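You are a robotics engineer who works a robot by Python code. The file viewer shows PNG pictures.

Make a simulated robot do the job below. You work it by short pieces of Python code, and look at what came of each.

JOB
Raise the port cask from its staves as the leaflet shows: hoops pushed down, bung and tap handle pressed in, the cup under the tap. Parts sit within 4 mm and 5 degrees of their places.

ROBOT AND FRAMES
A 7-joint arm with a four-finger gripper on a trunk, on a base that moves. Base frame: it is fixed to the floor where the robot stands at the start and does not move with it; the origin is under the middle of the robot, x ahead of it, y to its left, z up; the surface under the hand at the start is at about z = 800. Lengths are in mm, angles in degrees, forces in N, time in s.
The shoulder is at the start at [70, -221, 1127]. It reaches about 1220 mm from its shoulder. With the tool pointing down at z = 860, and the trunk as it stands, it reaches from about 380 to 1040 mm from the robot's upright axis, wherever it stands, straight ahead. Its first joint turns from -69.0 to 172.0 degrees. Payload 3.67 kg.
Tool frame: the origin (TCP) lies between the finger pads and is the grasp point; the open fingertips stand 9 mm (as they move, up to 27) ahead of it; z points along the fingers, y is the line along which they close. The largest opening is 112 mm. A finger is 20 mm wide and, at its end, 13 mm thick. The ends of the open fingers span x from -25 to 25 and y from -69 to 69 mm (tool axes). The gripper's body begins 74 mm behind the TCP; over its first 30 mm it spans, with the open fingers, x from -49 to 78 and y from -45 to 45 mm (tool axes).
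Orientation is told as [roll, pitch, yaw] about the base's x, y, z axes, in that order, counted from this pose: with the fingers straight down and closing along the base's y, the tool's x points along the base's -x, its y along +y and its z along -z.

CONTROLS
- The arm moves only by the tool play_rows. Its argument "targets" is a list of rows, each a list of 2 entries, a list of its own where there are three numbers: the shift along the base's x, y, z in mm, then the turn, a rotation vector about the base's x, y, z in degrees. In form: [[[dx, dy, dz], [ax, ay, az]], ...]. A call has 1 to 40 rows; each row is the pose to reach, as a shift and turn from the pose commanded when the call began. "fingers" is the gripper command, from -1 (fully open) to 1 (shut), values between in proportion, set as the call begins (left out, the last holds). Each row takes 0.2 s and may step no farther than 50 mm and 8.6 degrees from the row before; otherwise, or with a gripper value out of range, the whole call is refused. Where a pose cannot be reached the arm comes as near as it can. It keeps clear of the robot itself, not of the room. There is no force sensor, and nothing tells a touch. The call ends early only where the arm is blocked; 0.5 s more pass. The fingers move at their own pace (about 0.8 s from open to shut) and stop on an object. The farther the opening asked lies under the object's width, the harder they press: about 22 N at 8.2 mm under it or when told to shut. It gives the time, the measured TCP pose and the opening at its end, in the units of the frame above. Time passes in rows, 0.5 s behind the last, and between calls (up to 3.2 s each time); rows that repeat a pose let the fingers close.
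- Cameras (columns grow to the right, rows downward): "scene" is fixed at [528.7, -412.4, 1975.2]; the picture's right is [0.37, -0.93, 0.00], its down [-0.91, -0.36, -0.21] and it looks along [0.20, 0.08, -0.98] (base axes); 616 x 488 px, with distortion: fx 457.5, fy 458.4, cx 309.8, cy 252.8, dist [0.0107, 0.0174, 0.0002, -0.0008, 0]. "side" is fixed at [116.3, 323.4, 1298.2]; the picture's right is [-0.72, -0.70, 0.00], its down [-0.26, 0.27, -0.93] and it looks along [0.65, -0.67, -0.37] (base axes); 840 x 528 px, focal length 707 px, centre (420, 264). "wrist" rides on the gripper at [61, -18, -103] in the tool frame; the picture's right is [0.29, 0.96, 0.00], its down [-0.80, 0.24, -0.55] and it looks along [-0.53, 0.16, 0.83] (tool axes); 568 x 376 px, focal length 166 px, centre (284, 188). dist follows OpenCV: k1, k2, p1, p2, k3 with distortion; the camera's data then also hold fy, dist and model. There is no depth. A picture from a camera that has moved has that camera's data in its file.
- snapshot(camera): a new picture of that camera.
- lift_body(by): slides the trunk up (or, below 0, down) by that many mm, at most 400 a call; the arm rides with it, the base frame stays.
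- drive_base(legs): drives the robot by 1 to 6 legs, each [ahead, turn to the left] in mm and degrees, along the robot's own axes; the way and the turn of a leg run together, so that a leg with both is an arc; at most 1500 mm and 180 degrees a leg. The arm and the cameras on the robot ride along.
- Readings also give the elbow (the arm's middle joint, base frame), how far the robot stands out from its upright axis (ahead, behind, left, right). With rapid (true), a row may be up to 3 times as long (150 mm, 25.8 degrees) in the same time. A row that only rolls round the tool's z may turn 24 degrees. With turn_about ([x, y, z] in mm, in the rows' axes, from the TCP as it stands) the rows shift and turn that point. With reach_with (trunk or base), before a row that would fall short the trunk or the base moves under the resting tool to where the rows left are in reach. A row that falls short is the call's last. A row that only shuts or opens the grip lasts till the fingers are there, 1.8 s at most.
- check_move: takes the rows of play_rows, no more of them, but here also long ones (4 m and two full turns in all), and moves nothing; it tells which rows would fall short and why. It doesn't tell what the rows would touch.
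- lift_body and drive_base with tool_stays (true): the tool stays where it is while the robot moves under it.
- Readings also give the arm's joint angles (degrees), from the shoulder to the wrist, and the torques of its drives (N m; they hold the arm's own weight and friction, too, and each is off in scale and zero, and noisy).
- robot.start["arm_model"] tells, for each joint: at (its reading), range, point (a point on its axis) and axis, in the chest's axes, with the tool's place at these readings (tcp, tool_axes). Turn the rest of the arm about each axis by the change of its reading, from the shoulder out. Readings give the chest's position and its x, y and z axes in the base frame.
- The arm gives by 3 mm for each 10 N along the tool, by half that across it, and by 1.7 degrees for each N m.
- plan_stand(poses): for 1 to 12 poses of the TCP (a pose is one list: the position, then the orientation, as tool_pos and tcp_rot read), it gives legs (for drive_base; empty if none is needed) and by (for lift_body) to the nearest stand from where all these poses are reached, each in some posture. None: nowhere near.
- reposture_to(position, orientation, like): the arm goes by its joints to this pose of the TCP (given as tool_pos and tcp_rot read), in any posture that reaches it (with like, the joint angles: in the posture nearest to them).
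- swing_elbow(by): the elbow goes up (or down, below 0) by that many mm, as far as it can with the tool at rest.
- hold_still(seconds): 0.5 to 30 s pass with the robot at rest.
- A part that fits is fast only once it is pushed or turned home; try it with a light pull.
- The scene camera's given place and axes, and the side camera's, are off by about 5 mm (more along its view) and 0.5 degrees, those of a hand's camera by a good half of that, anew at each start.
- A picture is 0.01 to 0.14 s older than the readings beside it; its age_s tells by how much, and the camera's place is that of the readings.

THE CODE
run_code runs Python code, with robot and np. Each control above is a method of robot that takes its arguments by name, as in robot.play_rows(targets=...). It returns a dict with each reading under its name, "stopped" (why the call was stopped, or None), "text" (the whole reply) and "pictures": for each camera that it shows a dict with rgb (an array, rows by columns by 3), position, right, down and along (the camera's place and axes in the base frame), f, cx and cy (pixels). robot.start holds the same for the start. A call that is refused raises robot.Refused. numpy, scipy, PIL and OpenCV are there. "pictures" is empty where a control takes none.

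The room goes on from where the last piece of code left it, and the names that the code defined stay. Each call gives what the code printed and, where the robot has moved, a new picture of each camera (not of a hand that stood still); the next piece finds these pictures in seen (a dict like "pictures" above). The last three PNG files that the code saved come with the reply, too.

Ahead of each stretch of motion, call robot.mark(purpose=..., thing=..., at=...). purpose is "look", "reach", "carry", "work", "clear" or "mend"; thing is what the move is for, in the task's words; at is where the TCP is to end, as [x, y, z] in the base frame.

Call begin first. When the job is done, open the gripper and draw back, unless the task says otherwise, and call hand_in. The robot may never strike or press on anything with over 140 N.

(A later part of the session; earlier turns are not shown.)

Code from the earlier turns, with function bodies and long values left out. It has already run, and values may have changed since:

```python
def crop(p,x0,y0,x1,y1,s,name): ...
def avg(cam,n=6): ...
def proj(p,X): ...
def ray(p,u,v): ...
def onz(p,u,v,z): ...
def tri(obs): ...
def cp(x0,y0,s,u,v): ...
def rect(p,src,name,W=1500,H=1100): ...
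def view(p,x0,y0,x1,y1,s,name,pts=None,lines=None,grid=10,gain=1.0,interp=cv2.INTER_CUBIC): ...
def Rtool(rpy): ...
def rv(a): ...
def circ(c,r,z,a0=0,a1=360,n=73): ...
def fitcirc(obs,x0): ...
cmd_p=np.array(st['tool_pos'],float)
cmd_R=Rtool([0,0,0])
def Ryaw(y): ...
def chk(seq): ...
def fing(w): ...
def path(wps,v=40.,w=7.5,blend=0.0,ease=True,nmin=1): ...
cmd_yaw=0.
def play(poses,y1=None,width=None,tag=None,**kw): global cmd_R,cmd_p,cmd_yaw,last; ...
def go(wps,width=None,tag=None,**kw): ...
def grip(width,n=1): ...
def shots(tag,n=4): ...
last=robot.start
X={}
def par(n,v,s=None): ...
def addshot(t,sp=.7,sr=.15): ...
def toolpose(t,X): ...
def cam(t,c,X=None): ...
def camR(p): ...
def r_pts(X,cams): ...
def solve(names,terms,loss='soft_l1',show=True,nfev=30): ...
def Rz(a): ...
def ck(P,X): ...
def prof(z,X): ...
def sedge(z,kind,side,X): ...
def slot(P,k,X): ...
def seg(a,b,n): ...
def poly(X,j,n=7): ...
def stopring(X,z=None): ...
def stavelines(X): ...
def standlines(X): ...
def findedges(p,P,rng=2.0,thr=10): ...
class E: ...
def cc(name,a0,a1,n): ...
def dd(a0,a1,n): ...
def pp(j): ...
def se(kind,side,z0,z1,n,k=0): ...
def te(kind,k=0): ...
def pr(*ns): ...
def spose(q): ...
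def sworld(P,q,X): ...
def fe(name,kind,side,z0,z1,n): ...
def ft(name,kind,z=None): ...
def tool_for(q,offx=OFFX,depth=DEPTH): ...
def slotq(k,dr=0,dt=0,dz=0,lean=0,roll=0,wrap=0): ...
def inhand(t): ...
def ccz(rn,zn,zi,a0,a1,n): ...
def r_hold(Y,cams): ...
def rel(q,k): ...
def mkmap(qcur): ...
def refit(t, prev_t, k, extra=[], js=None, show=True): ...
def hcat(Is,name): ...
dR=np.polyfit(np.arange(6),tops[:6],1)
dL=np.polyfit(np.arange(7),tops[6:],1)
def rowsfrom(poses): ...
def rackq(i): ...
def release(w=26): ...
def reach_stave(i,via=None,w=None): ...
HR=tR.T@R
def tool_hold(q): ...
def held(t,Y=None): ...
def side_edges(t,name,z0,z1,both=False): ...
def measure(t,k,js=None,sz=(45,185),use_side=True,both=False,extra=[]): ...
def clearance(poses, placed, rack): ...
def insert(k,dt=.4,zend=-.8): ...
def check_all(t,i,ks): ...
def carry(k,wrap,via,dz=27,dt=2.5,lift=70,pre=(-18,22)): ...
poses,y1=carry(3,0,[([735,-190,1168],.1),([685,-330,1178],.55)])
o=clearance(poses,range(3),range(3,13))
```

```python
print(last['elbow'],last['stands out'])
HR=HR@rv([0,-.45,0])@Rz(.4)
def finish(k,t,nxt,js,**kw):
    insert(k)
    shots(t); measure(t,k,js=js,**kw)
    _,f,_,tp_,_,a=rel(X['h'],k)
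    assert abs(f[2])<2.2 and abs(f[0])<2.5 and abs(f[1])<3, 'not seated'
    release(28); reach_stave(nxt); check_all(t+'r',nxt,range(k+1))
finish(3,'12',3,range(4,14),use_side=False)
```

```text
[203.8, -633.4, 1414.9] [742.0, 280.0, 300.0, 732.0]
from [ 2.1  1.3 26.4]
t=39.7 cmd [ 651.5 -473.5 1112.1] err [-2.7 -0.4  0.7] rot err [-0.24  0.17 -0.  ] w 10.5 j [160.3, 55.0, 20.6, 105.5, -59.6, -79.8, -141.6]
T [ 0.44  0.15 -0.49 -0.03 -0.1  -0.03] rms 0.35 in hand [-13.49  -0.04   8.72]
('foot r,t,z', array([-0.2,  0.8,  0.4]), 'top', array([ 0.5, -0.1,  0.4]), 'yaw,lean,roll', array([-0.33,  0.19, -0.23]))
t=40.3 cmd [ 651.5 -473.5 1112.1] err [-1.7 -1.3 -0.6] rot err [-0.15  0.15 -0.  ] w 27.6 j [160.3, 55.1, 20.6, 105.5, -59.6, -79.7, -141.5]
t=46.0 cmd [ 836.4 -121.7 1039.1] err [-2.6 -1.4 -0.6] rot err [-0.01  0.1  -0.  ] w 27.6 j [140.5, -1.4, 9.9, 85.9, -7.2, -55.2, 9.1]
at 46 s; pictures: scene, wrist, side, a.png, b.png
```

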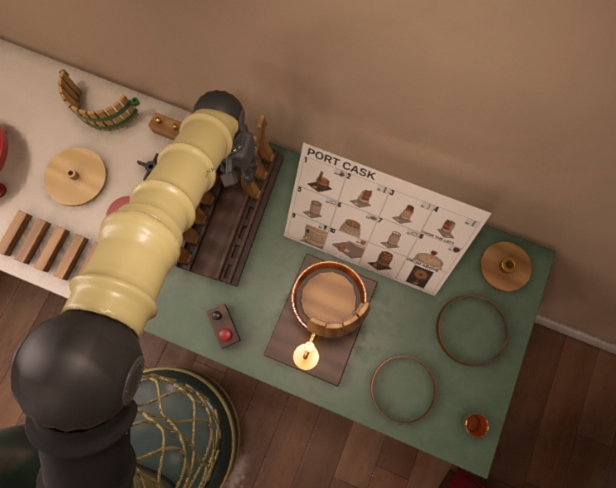

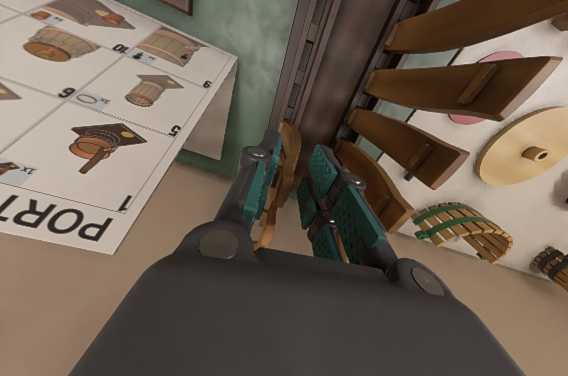

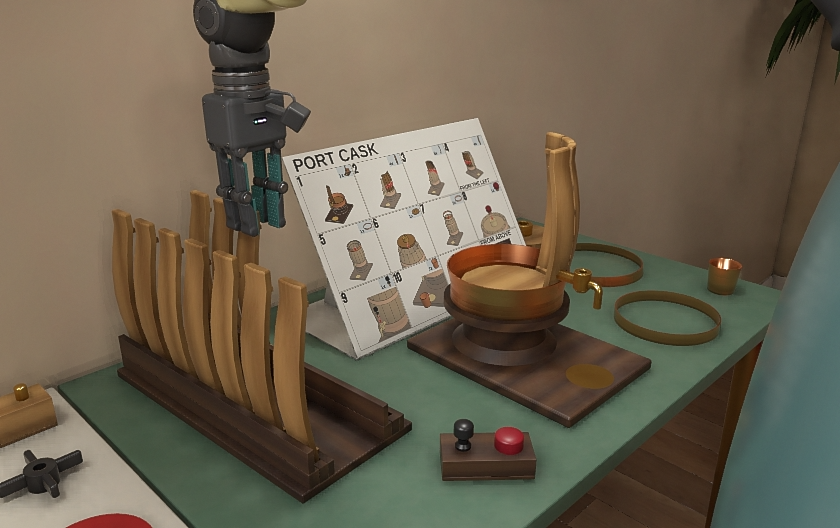

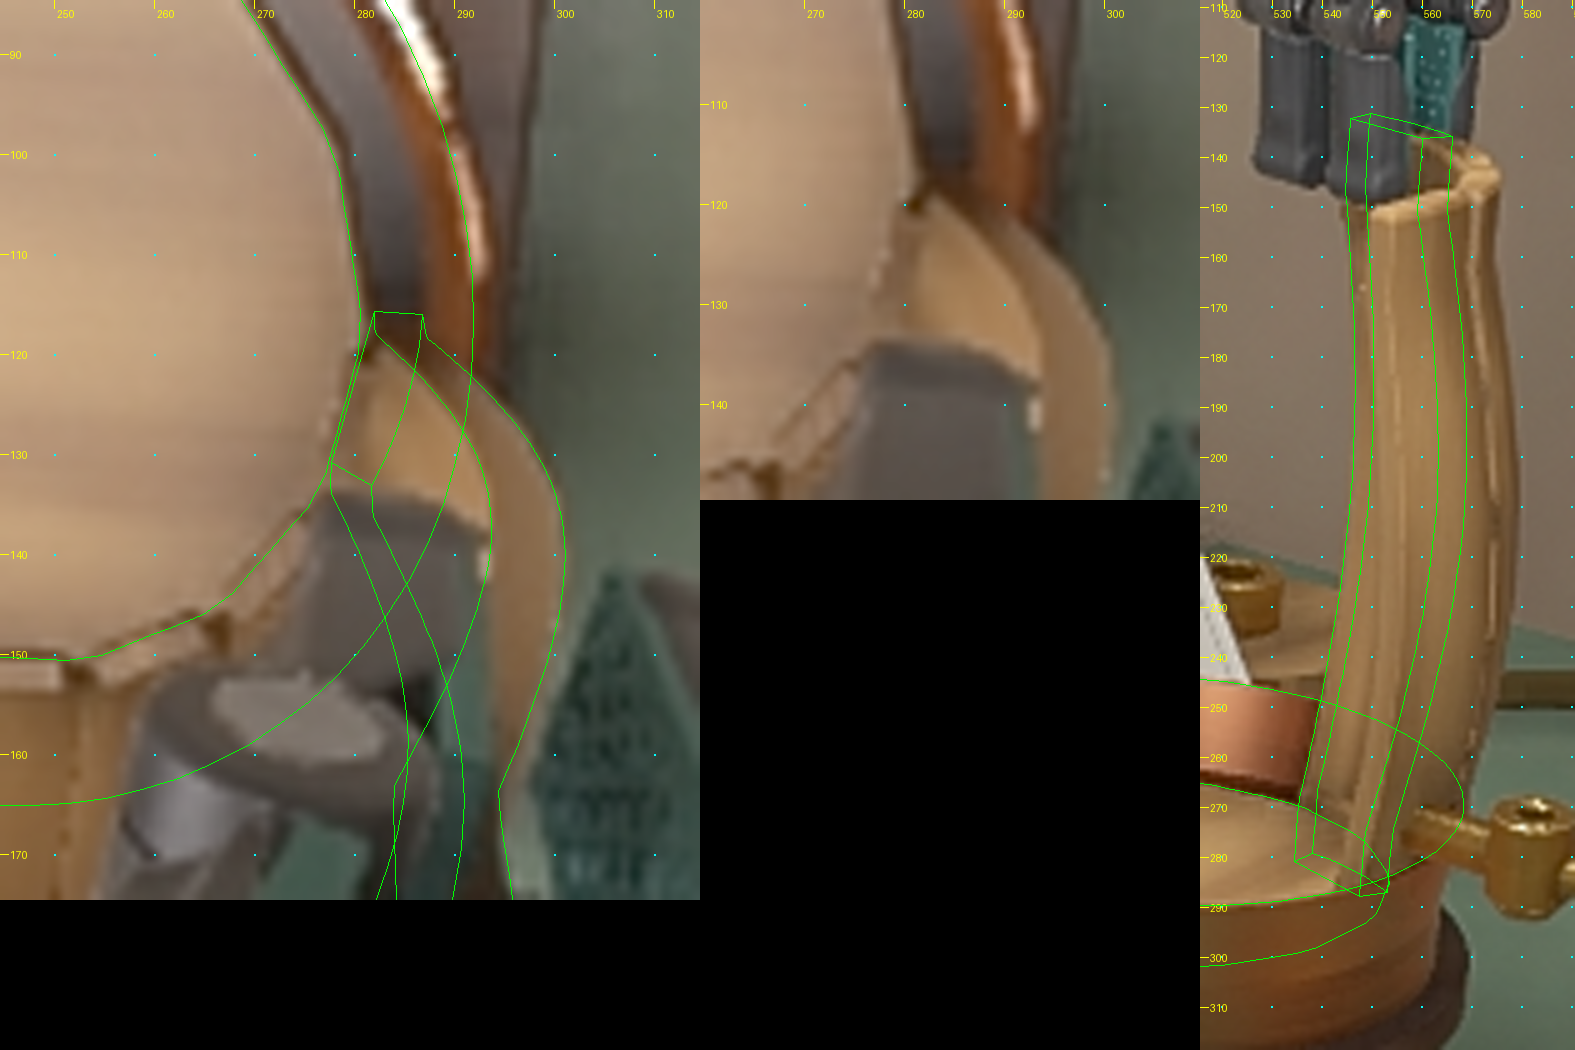

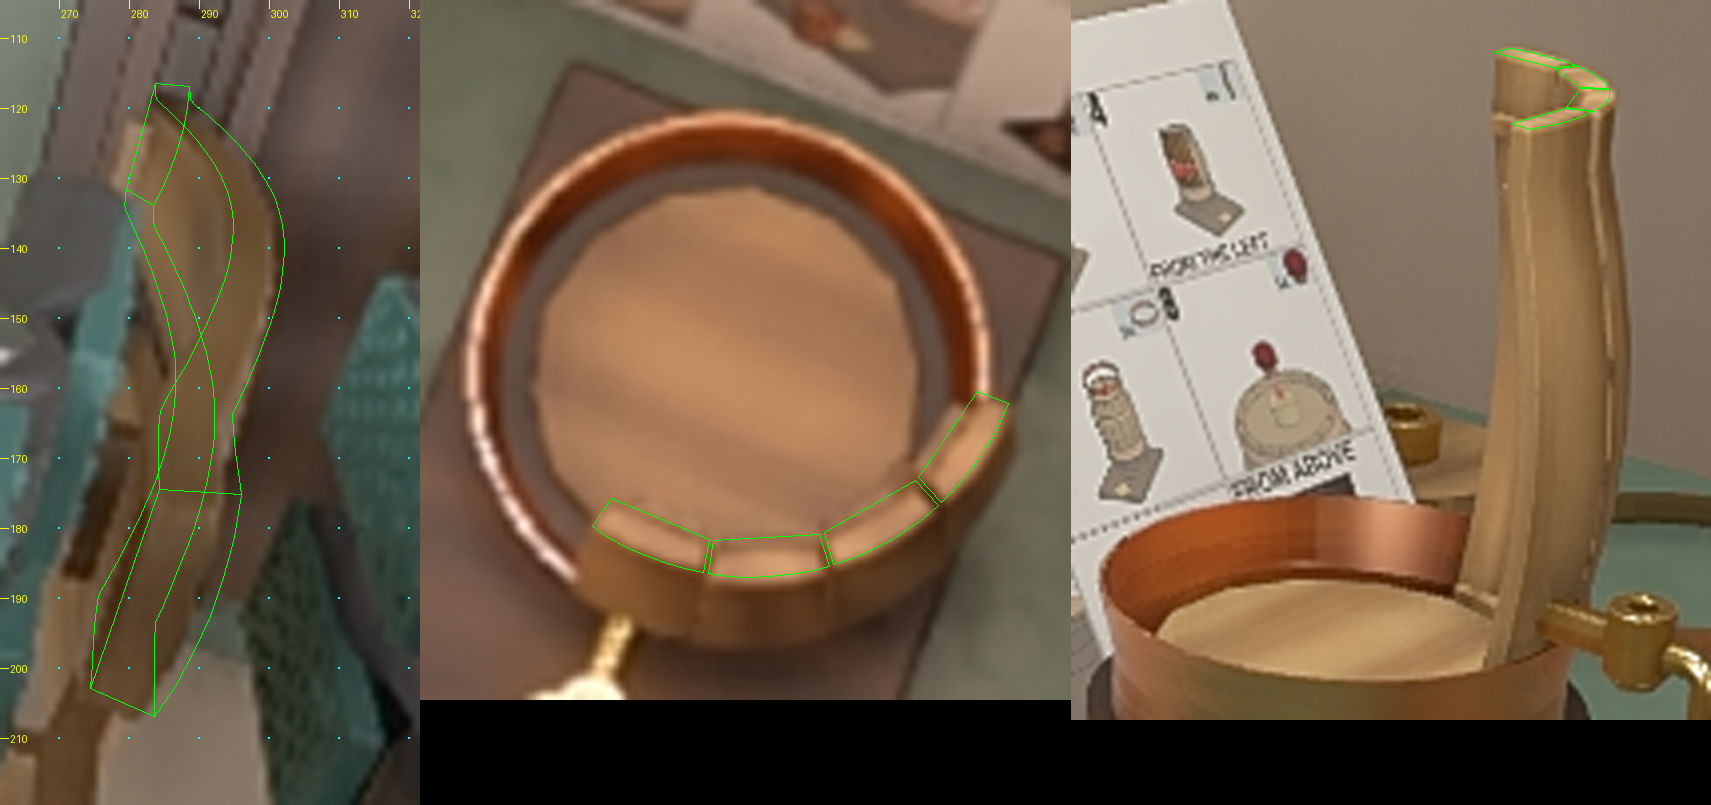

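```python
poses,y1=carry(4,-360,[([760,-175,1168],.12),([700,-300,1178],.55)])
o=clearance(poses,range(4),range(4,13)); assert o[:-6].min()>4
grip(0); play(poses,y1); print(last['elbow'])
shots('13'); measure('13',4,js=range(5,14),sz=(30,190))
```

```text
staves [119 114 110 107 104  98  90  82  75  68  61  54  47  41  35  30  26  22  17  13  10   7   5   4] 
rim [20 20 21 21 21 22 25 29 32 35 38 40 41 40 39 36 33 30 24 18 10  6  5  3] rack min 14.0 leaflet min 66.0
t=46.5 cmd [ 836.4 -121.7 1039.1] err [-2.8 -1.6 -0.8] rot err [ 0.19  0.21 -0.1 ] w 10.3 j [140.6, -1.5, 9.9, 85.9, -7.2, -55.2, 9.1]
t=52.4 cmd [ 684.8 -466.2 1139.2] err [-2.3  0.5  0.4] rot err [-0.32 -0.17  0.03] w 10.3 j [147.0, -12.0, -41.8, 100.5, 32.6, -63.1, 118.8]
[373.5, -135.9, 1544.1]
T [ 0.12  0.32 -0.42  0.04 -0.07 -0.02] rms 0.37 in hand [-13.55  -0.08   9.19]
('foot r,t,z', array([ 1.2, -0.4, 27. ]), 'top', array([-1.5,  0.9, 26.9]), 'yaw,lean,roll', array([ 0.17, -0.7 ,  0.36]))
at 52 s; pictures: scene, wrist, side, a.png
```

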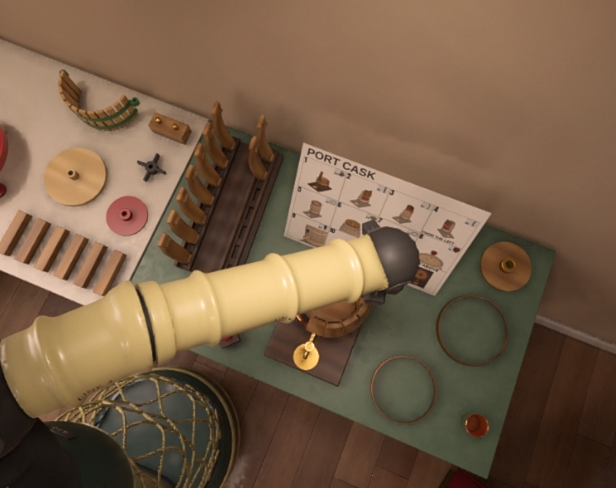

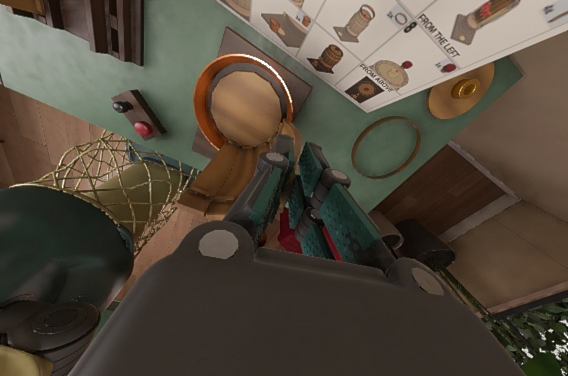

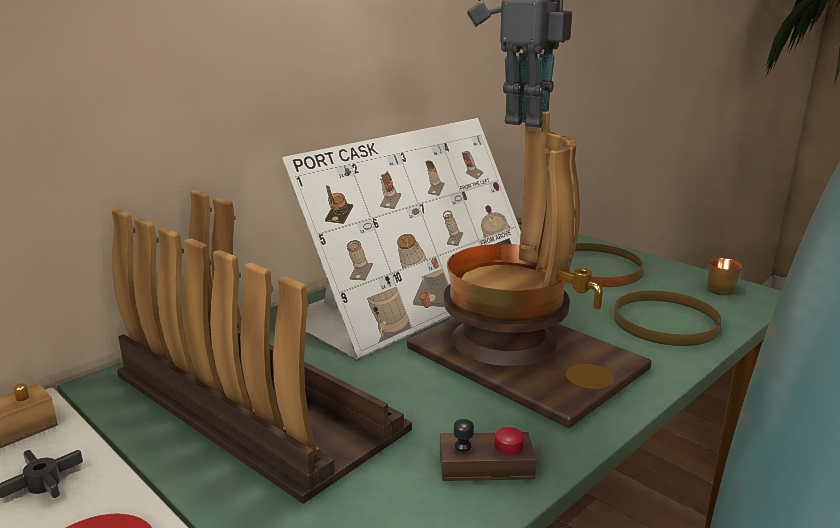

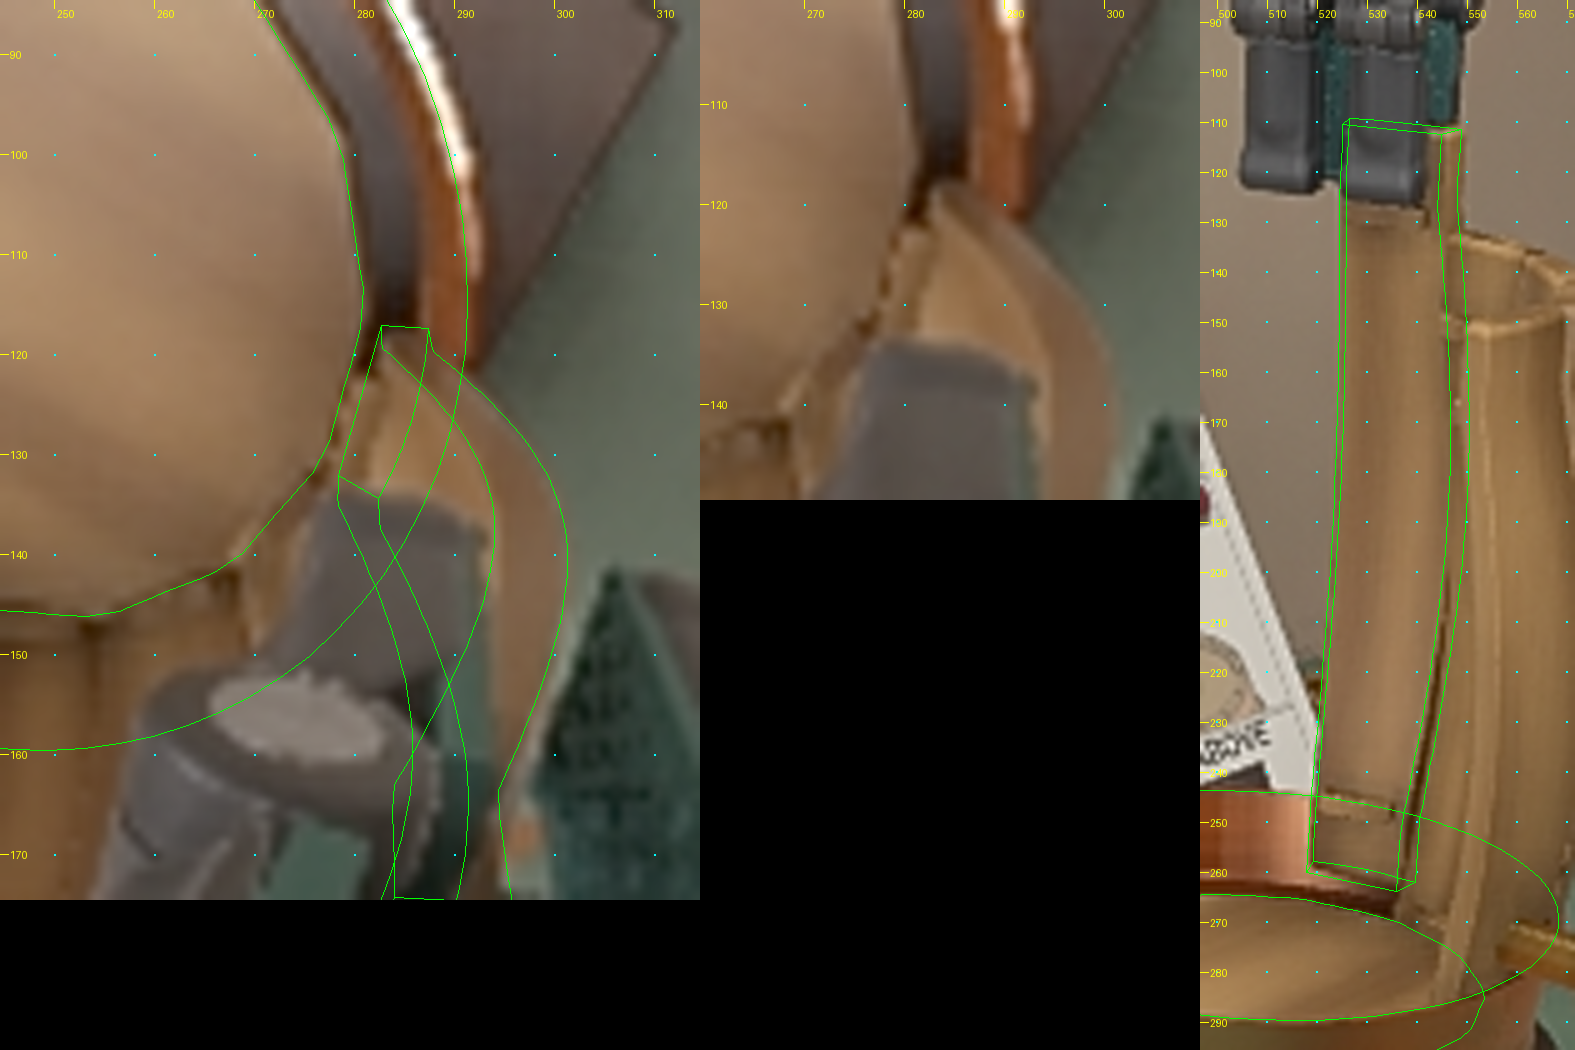

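```python
_th=tool_hold
def tool_hold(q):
    p,o=_th(q); return p+[1.2,0,0],o
dR[1][0]+=.4; dR[1][1]-=.3; dL[1][0]+=.4; dL[1][1]-=.3
finish(4,'14',4,range(5,14),sz=(50,190))
```

```text
from [ 1.2 -0.4 27. ]
t=54.0 cmd [ 684.7 -468.7 1111.6] err [-1.6  1.1  0.6] rot err [ 0.06 -0.03  0.39] w 10.3 j [145.7, -10.5, -40.8, 101.3, 33.7, -61.1, 117.8]
T [ 0.62  0.08 -0.49 -0.04 -0.12 -0.02] rms 0.43 in hand [-13.68   0.01   8.69]
('foot r,t,z', array([-1. ,  1.6, -0.4]), 'top', array([ 1.4,  1.4, -0.4]), 'yaw,lean,roll', array([-0.56,  0.62, -0.04]))
t=54.8 cmd [ 684.7 -468.7 1111.6] err [-1.5  0.2 -0.3] rot err [ 0.06 -0.03 -0.11] w 27.6 j [145.7, -10.5, -40.9, 101.4, 33.8, -61.1, 118.2]
t=60.8 cmd [ 890.5 -118.5 1039.1] err [-1.9 -0.4 -0.4] rot err [ 0.31 -0.08 -0.2 ] w 27.6 j [135.2, -2.5, 8.8, 75.6, -5.8, -59.8, 7.3]
at 61 s; pictures: scene, wrist, side, a.png, b.png
```

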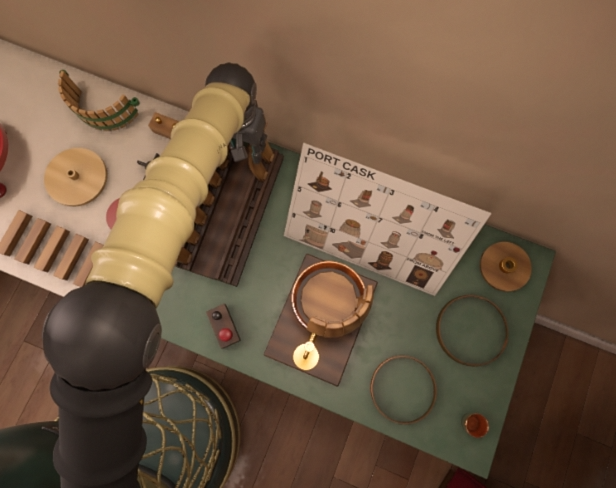

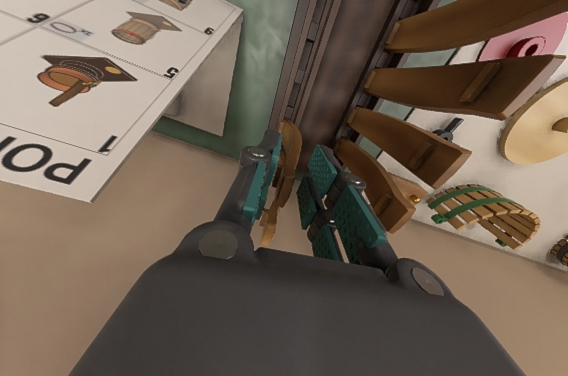

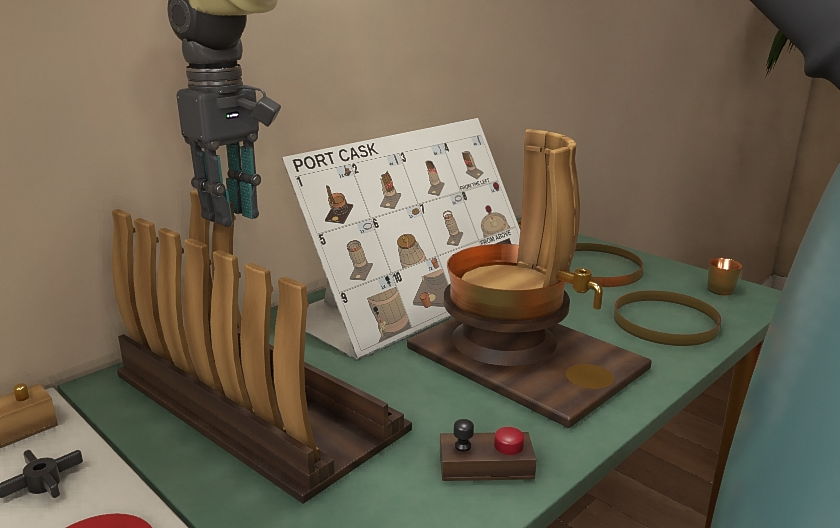

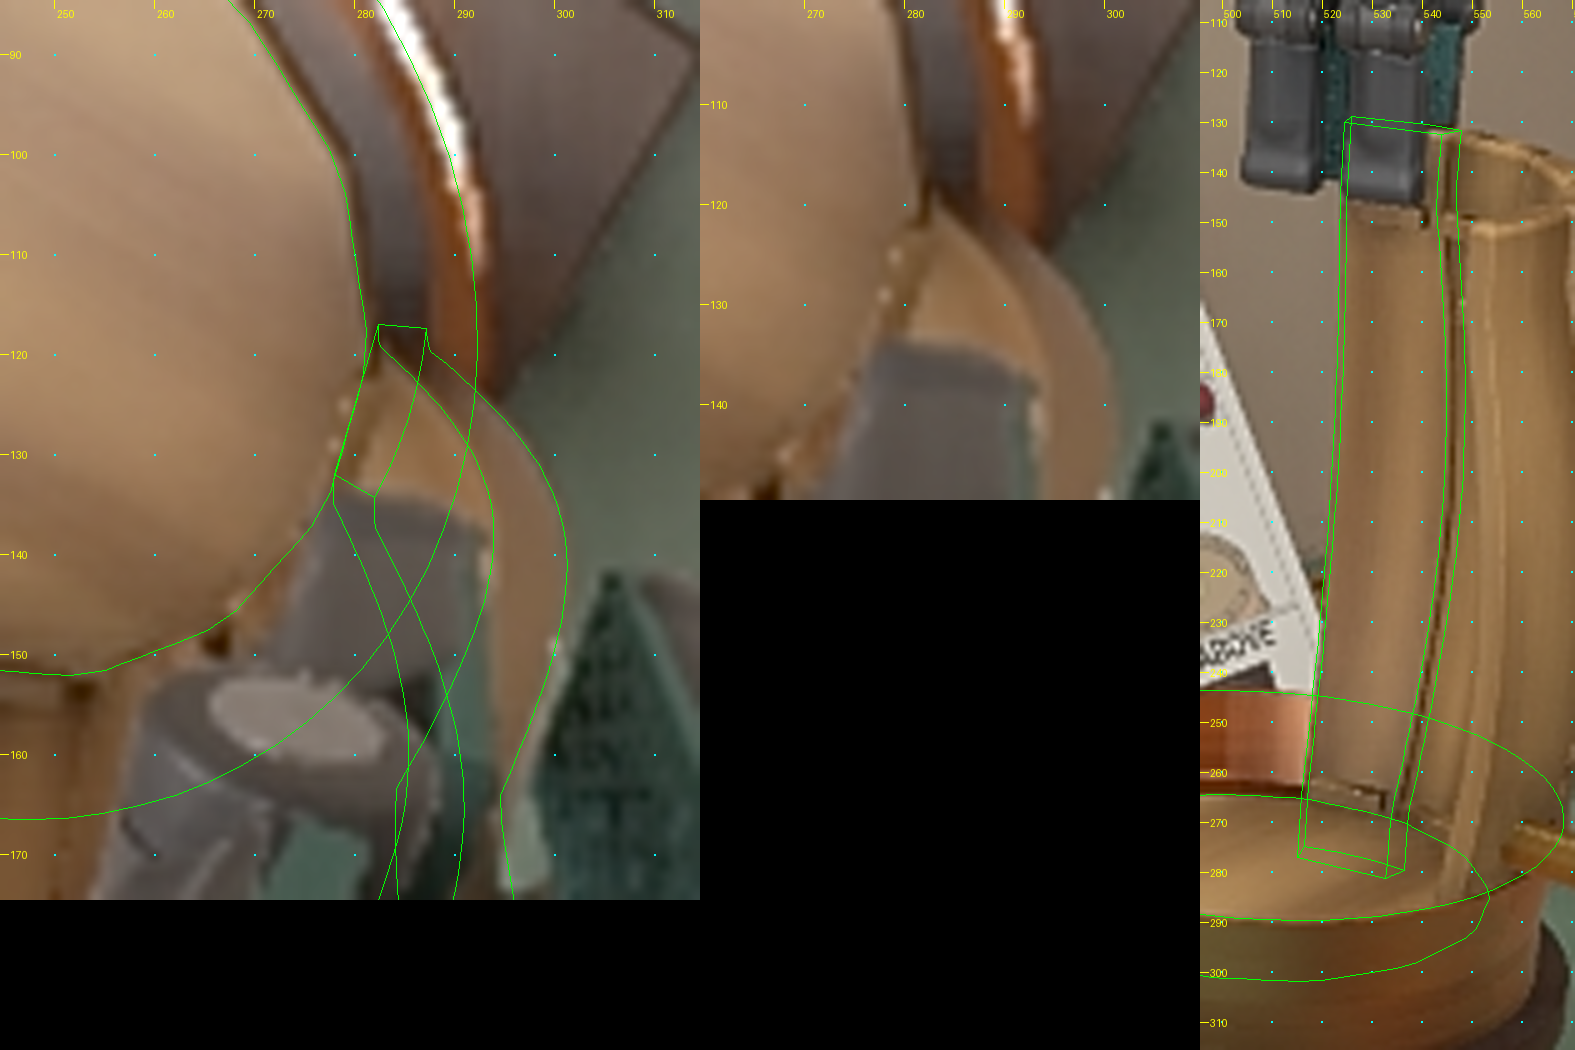

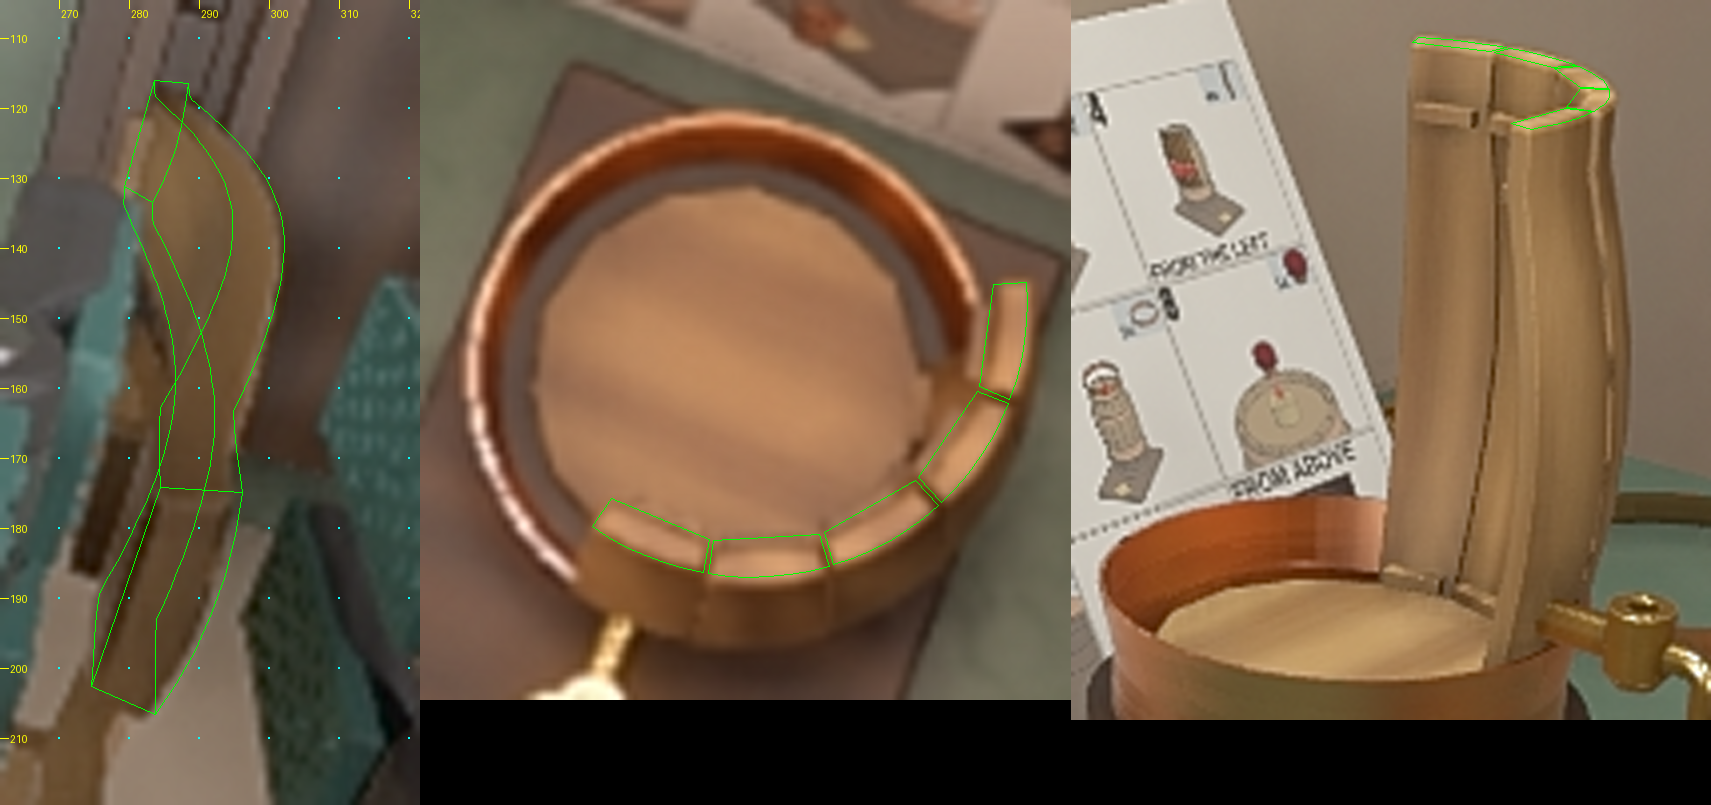

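```python
c=cam('14r','wrist')
for uv in [(153,131),(235,159)]: print(onz(c,*uv,803))
c=cam('0','scene')
for uv in [(226,126),(285,148),(553,250)]: print(onz(c,*uv,803))
def insert(k,dt=0.,zend=-.8):
    M=mkmap(X['h']); print('from',rel(X['h'],k)[1])
    ps=[M(slotq(k,.7,dt+.7,22,0)),M(slotq(k,.6,dt+.4,16,0)),M(slotq(k,.3,dt+.2,8,.1)),M(slotq(k,.1,dt,2,.1)),M(slotq(k,0,dt,zend,.1))]
    return play([(a,b[1]) for a,b in ps],ps[-1][1][0])
poses,y1=carry(5,-360,[([800,-165,1168],.15),([715,-290,1178],.58)])
o=clearance(poses,range(5),range(5,13)); assert o[:-6].min()>4
grip(0); play(poses,y1); print(last['elbow'])
shots('15'); measure('15',5,js=range(6,14),sz=(30,190))
view(cam('14r','wrist'),120,90,300,220,7,'b.png',gain=1.3)
```

```text
[1007.76 -362.31  803.  ]
[1009.85 -196.45  803.  ]
[1008.53   39.11  803.  ]
[1008.42 -138.62  803.  ]
[1001.14 -896.79  803.  ]
staves [171 162 153 144 138 129 120 111 102  92  83  74  66  57  49  41  33  27  20  14  11   8   6   5] 
rim [49 40 32 26 22 20 21 21 21 21 21 22 24 26 27 28 29 28 24 18 10  5  4  2] rack min 14.0 leaflet min 50.0
t=61.3 cmd [ 890.5 -118.5 1039.1] err [-2.1 -0.1 -0.5] rot err [ 0.31 -0.18 -0.2 ] w 10.2 j [135.2, -2.6, 8.8, 75.6, -5.8, -59.8, 7.4]
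t=66.6 cmd [ 711.3 -446.6 1139.2] err [-2.2 -1.   1.2] rot err [0.06 0.17 0.11] w 10.2 j [148.4, -8.8, -35.6, 97.6, 27.2, -61.9, 100.1]
[369.7, -160.7, 1555.5]
T [ 0.2   0.29 -0.5   0.07 -0.12 -0.01] rms 0.51 in hand [-13.89   0.01   9.05]
('foot r,t,z', array([ 1.3,  1.3, 27.6]), 'top', array([ 0.2,  1.1, 27.6]), 'yaw,lean,roll', array([-0.22, -0.29, -0.06]))
at 67 s; pictures: scene, wrist, side, a.png, b.png
```

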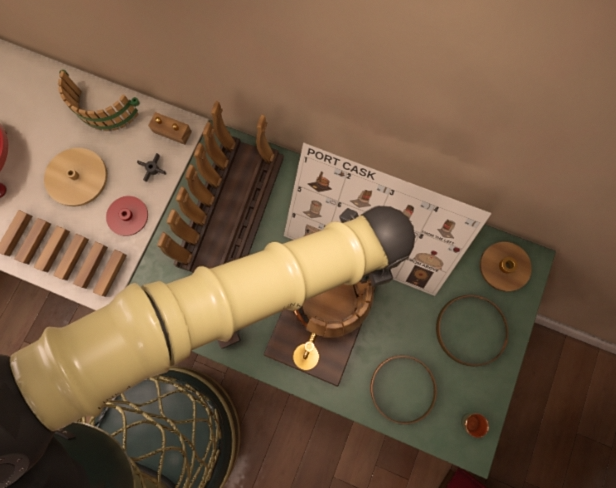

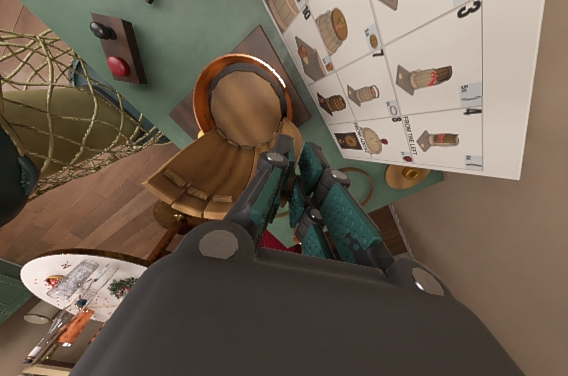

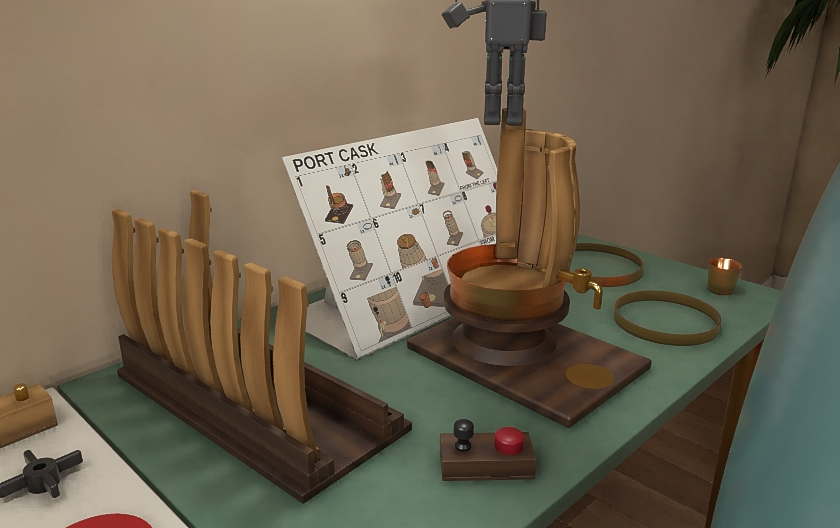

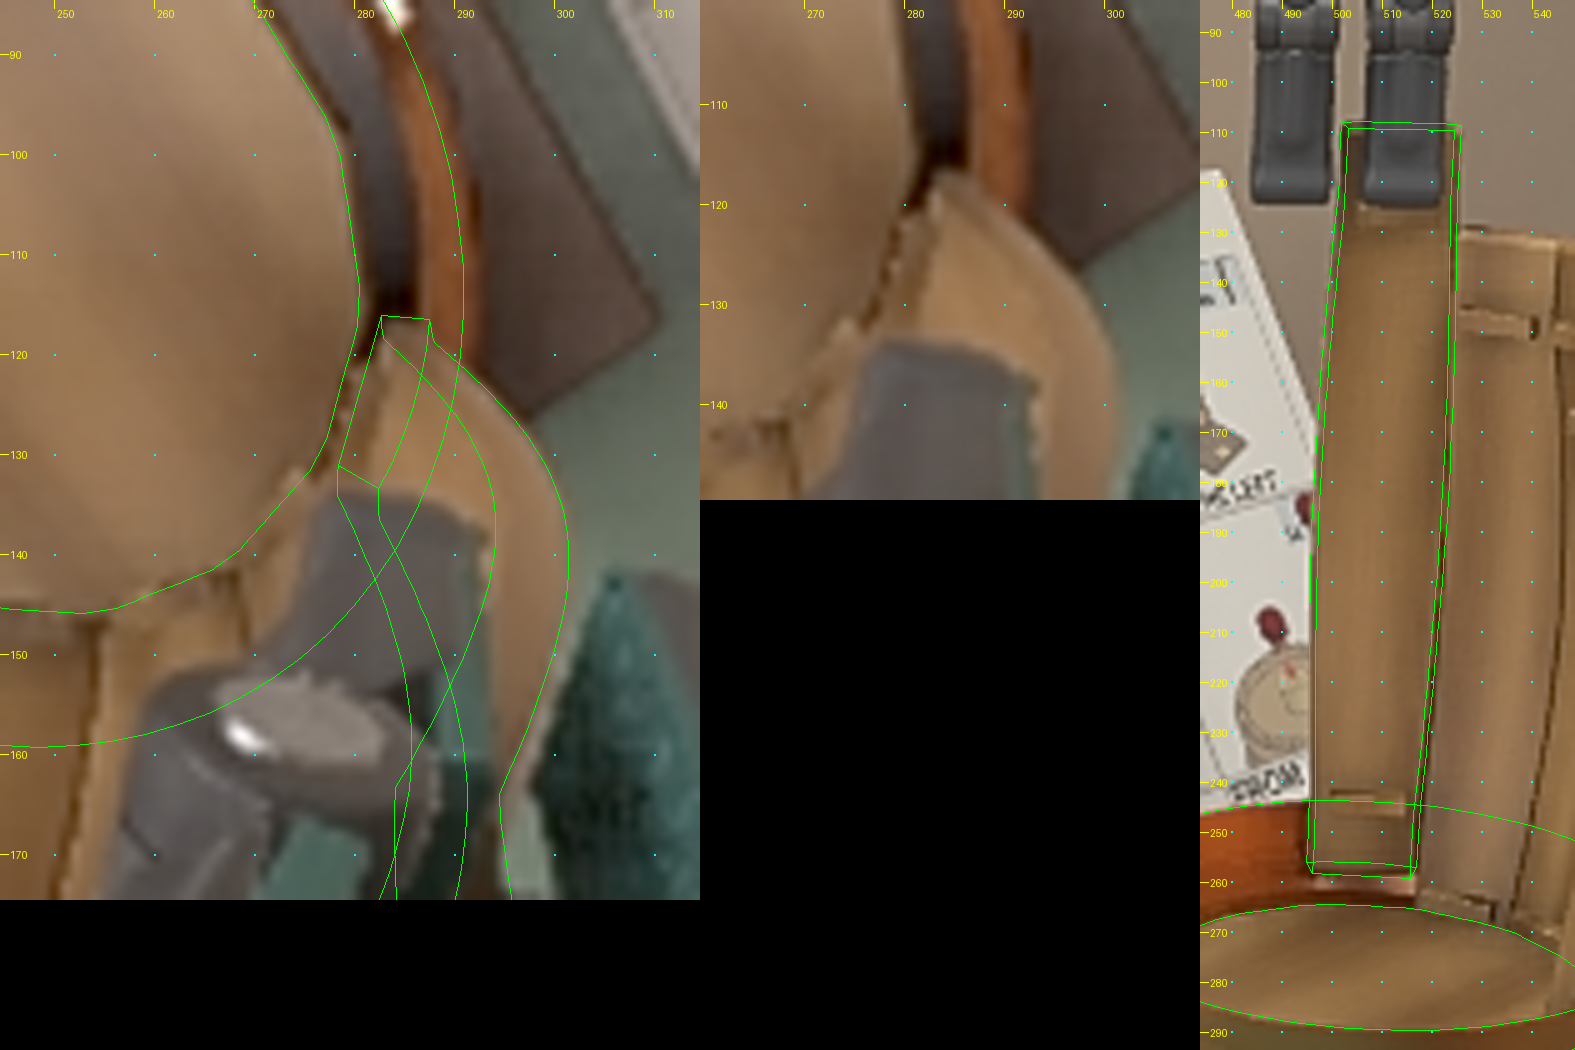

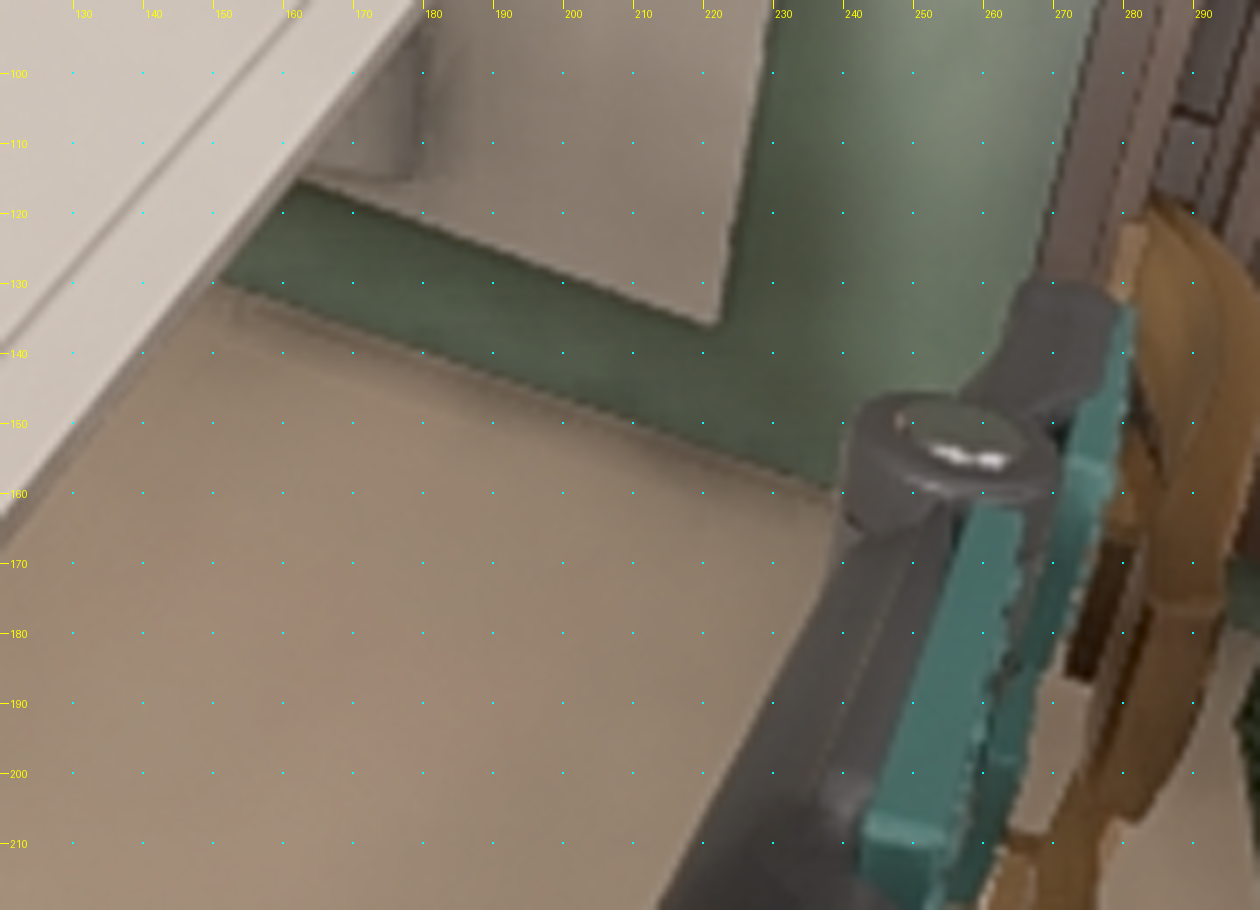

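```python
finish(5,'16',5,range(6,14),sz=(50,190))
```

```text
from [ 1.3  1.3 27.6]
t=67.8 cmd [ 710.5 -447.4 1110.8] err [-0.4  1.2  0. ] rot err [-0.21 -0.11 -0.01] w 10.2 j [147.1, -8.3, -34.9, 99.0, 28.0, -59.2, 99.6]
T [ 0.2   0.29 -0.13  0.06 -0.07 -0.03] rms 0.5 in hand [-13.72  -0.15   9.51]
('foot r,t,z', array([ 0. ,  1.3, -1.7]), 'top', array([-0.1,  1.8, -1.7]), 'yaw,lean,roll', array([ 0.33, -0.04,  0.14]))
t=69.0 cmd [ 710.5 -447.4 1110.8] err [-2.8  0.6  1. ] rot err [-0.21 -0.11  0.09] w 27.7 j [147.1, -8.3, -34.9, 99.0, 28.0, -59.2, 99.5]
t=74.1 cmd [ 944.2 -115.1 1039.1] err [-1.  -0.1  0.9] rot err [ 0.09  0.11 -0.  ] w 27.7 j [129.0, -3.9, 7.4, 63.3, -4.4, -66.0, 5.8]
at 74 s; pictures: scene, wrist, side, a.png, b.png
```

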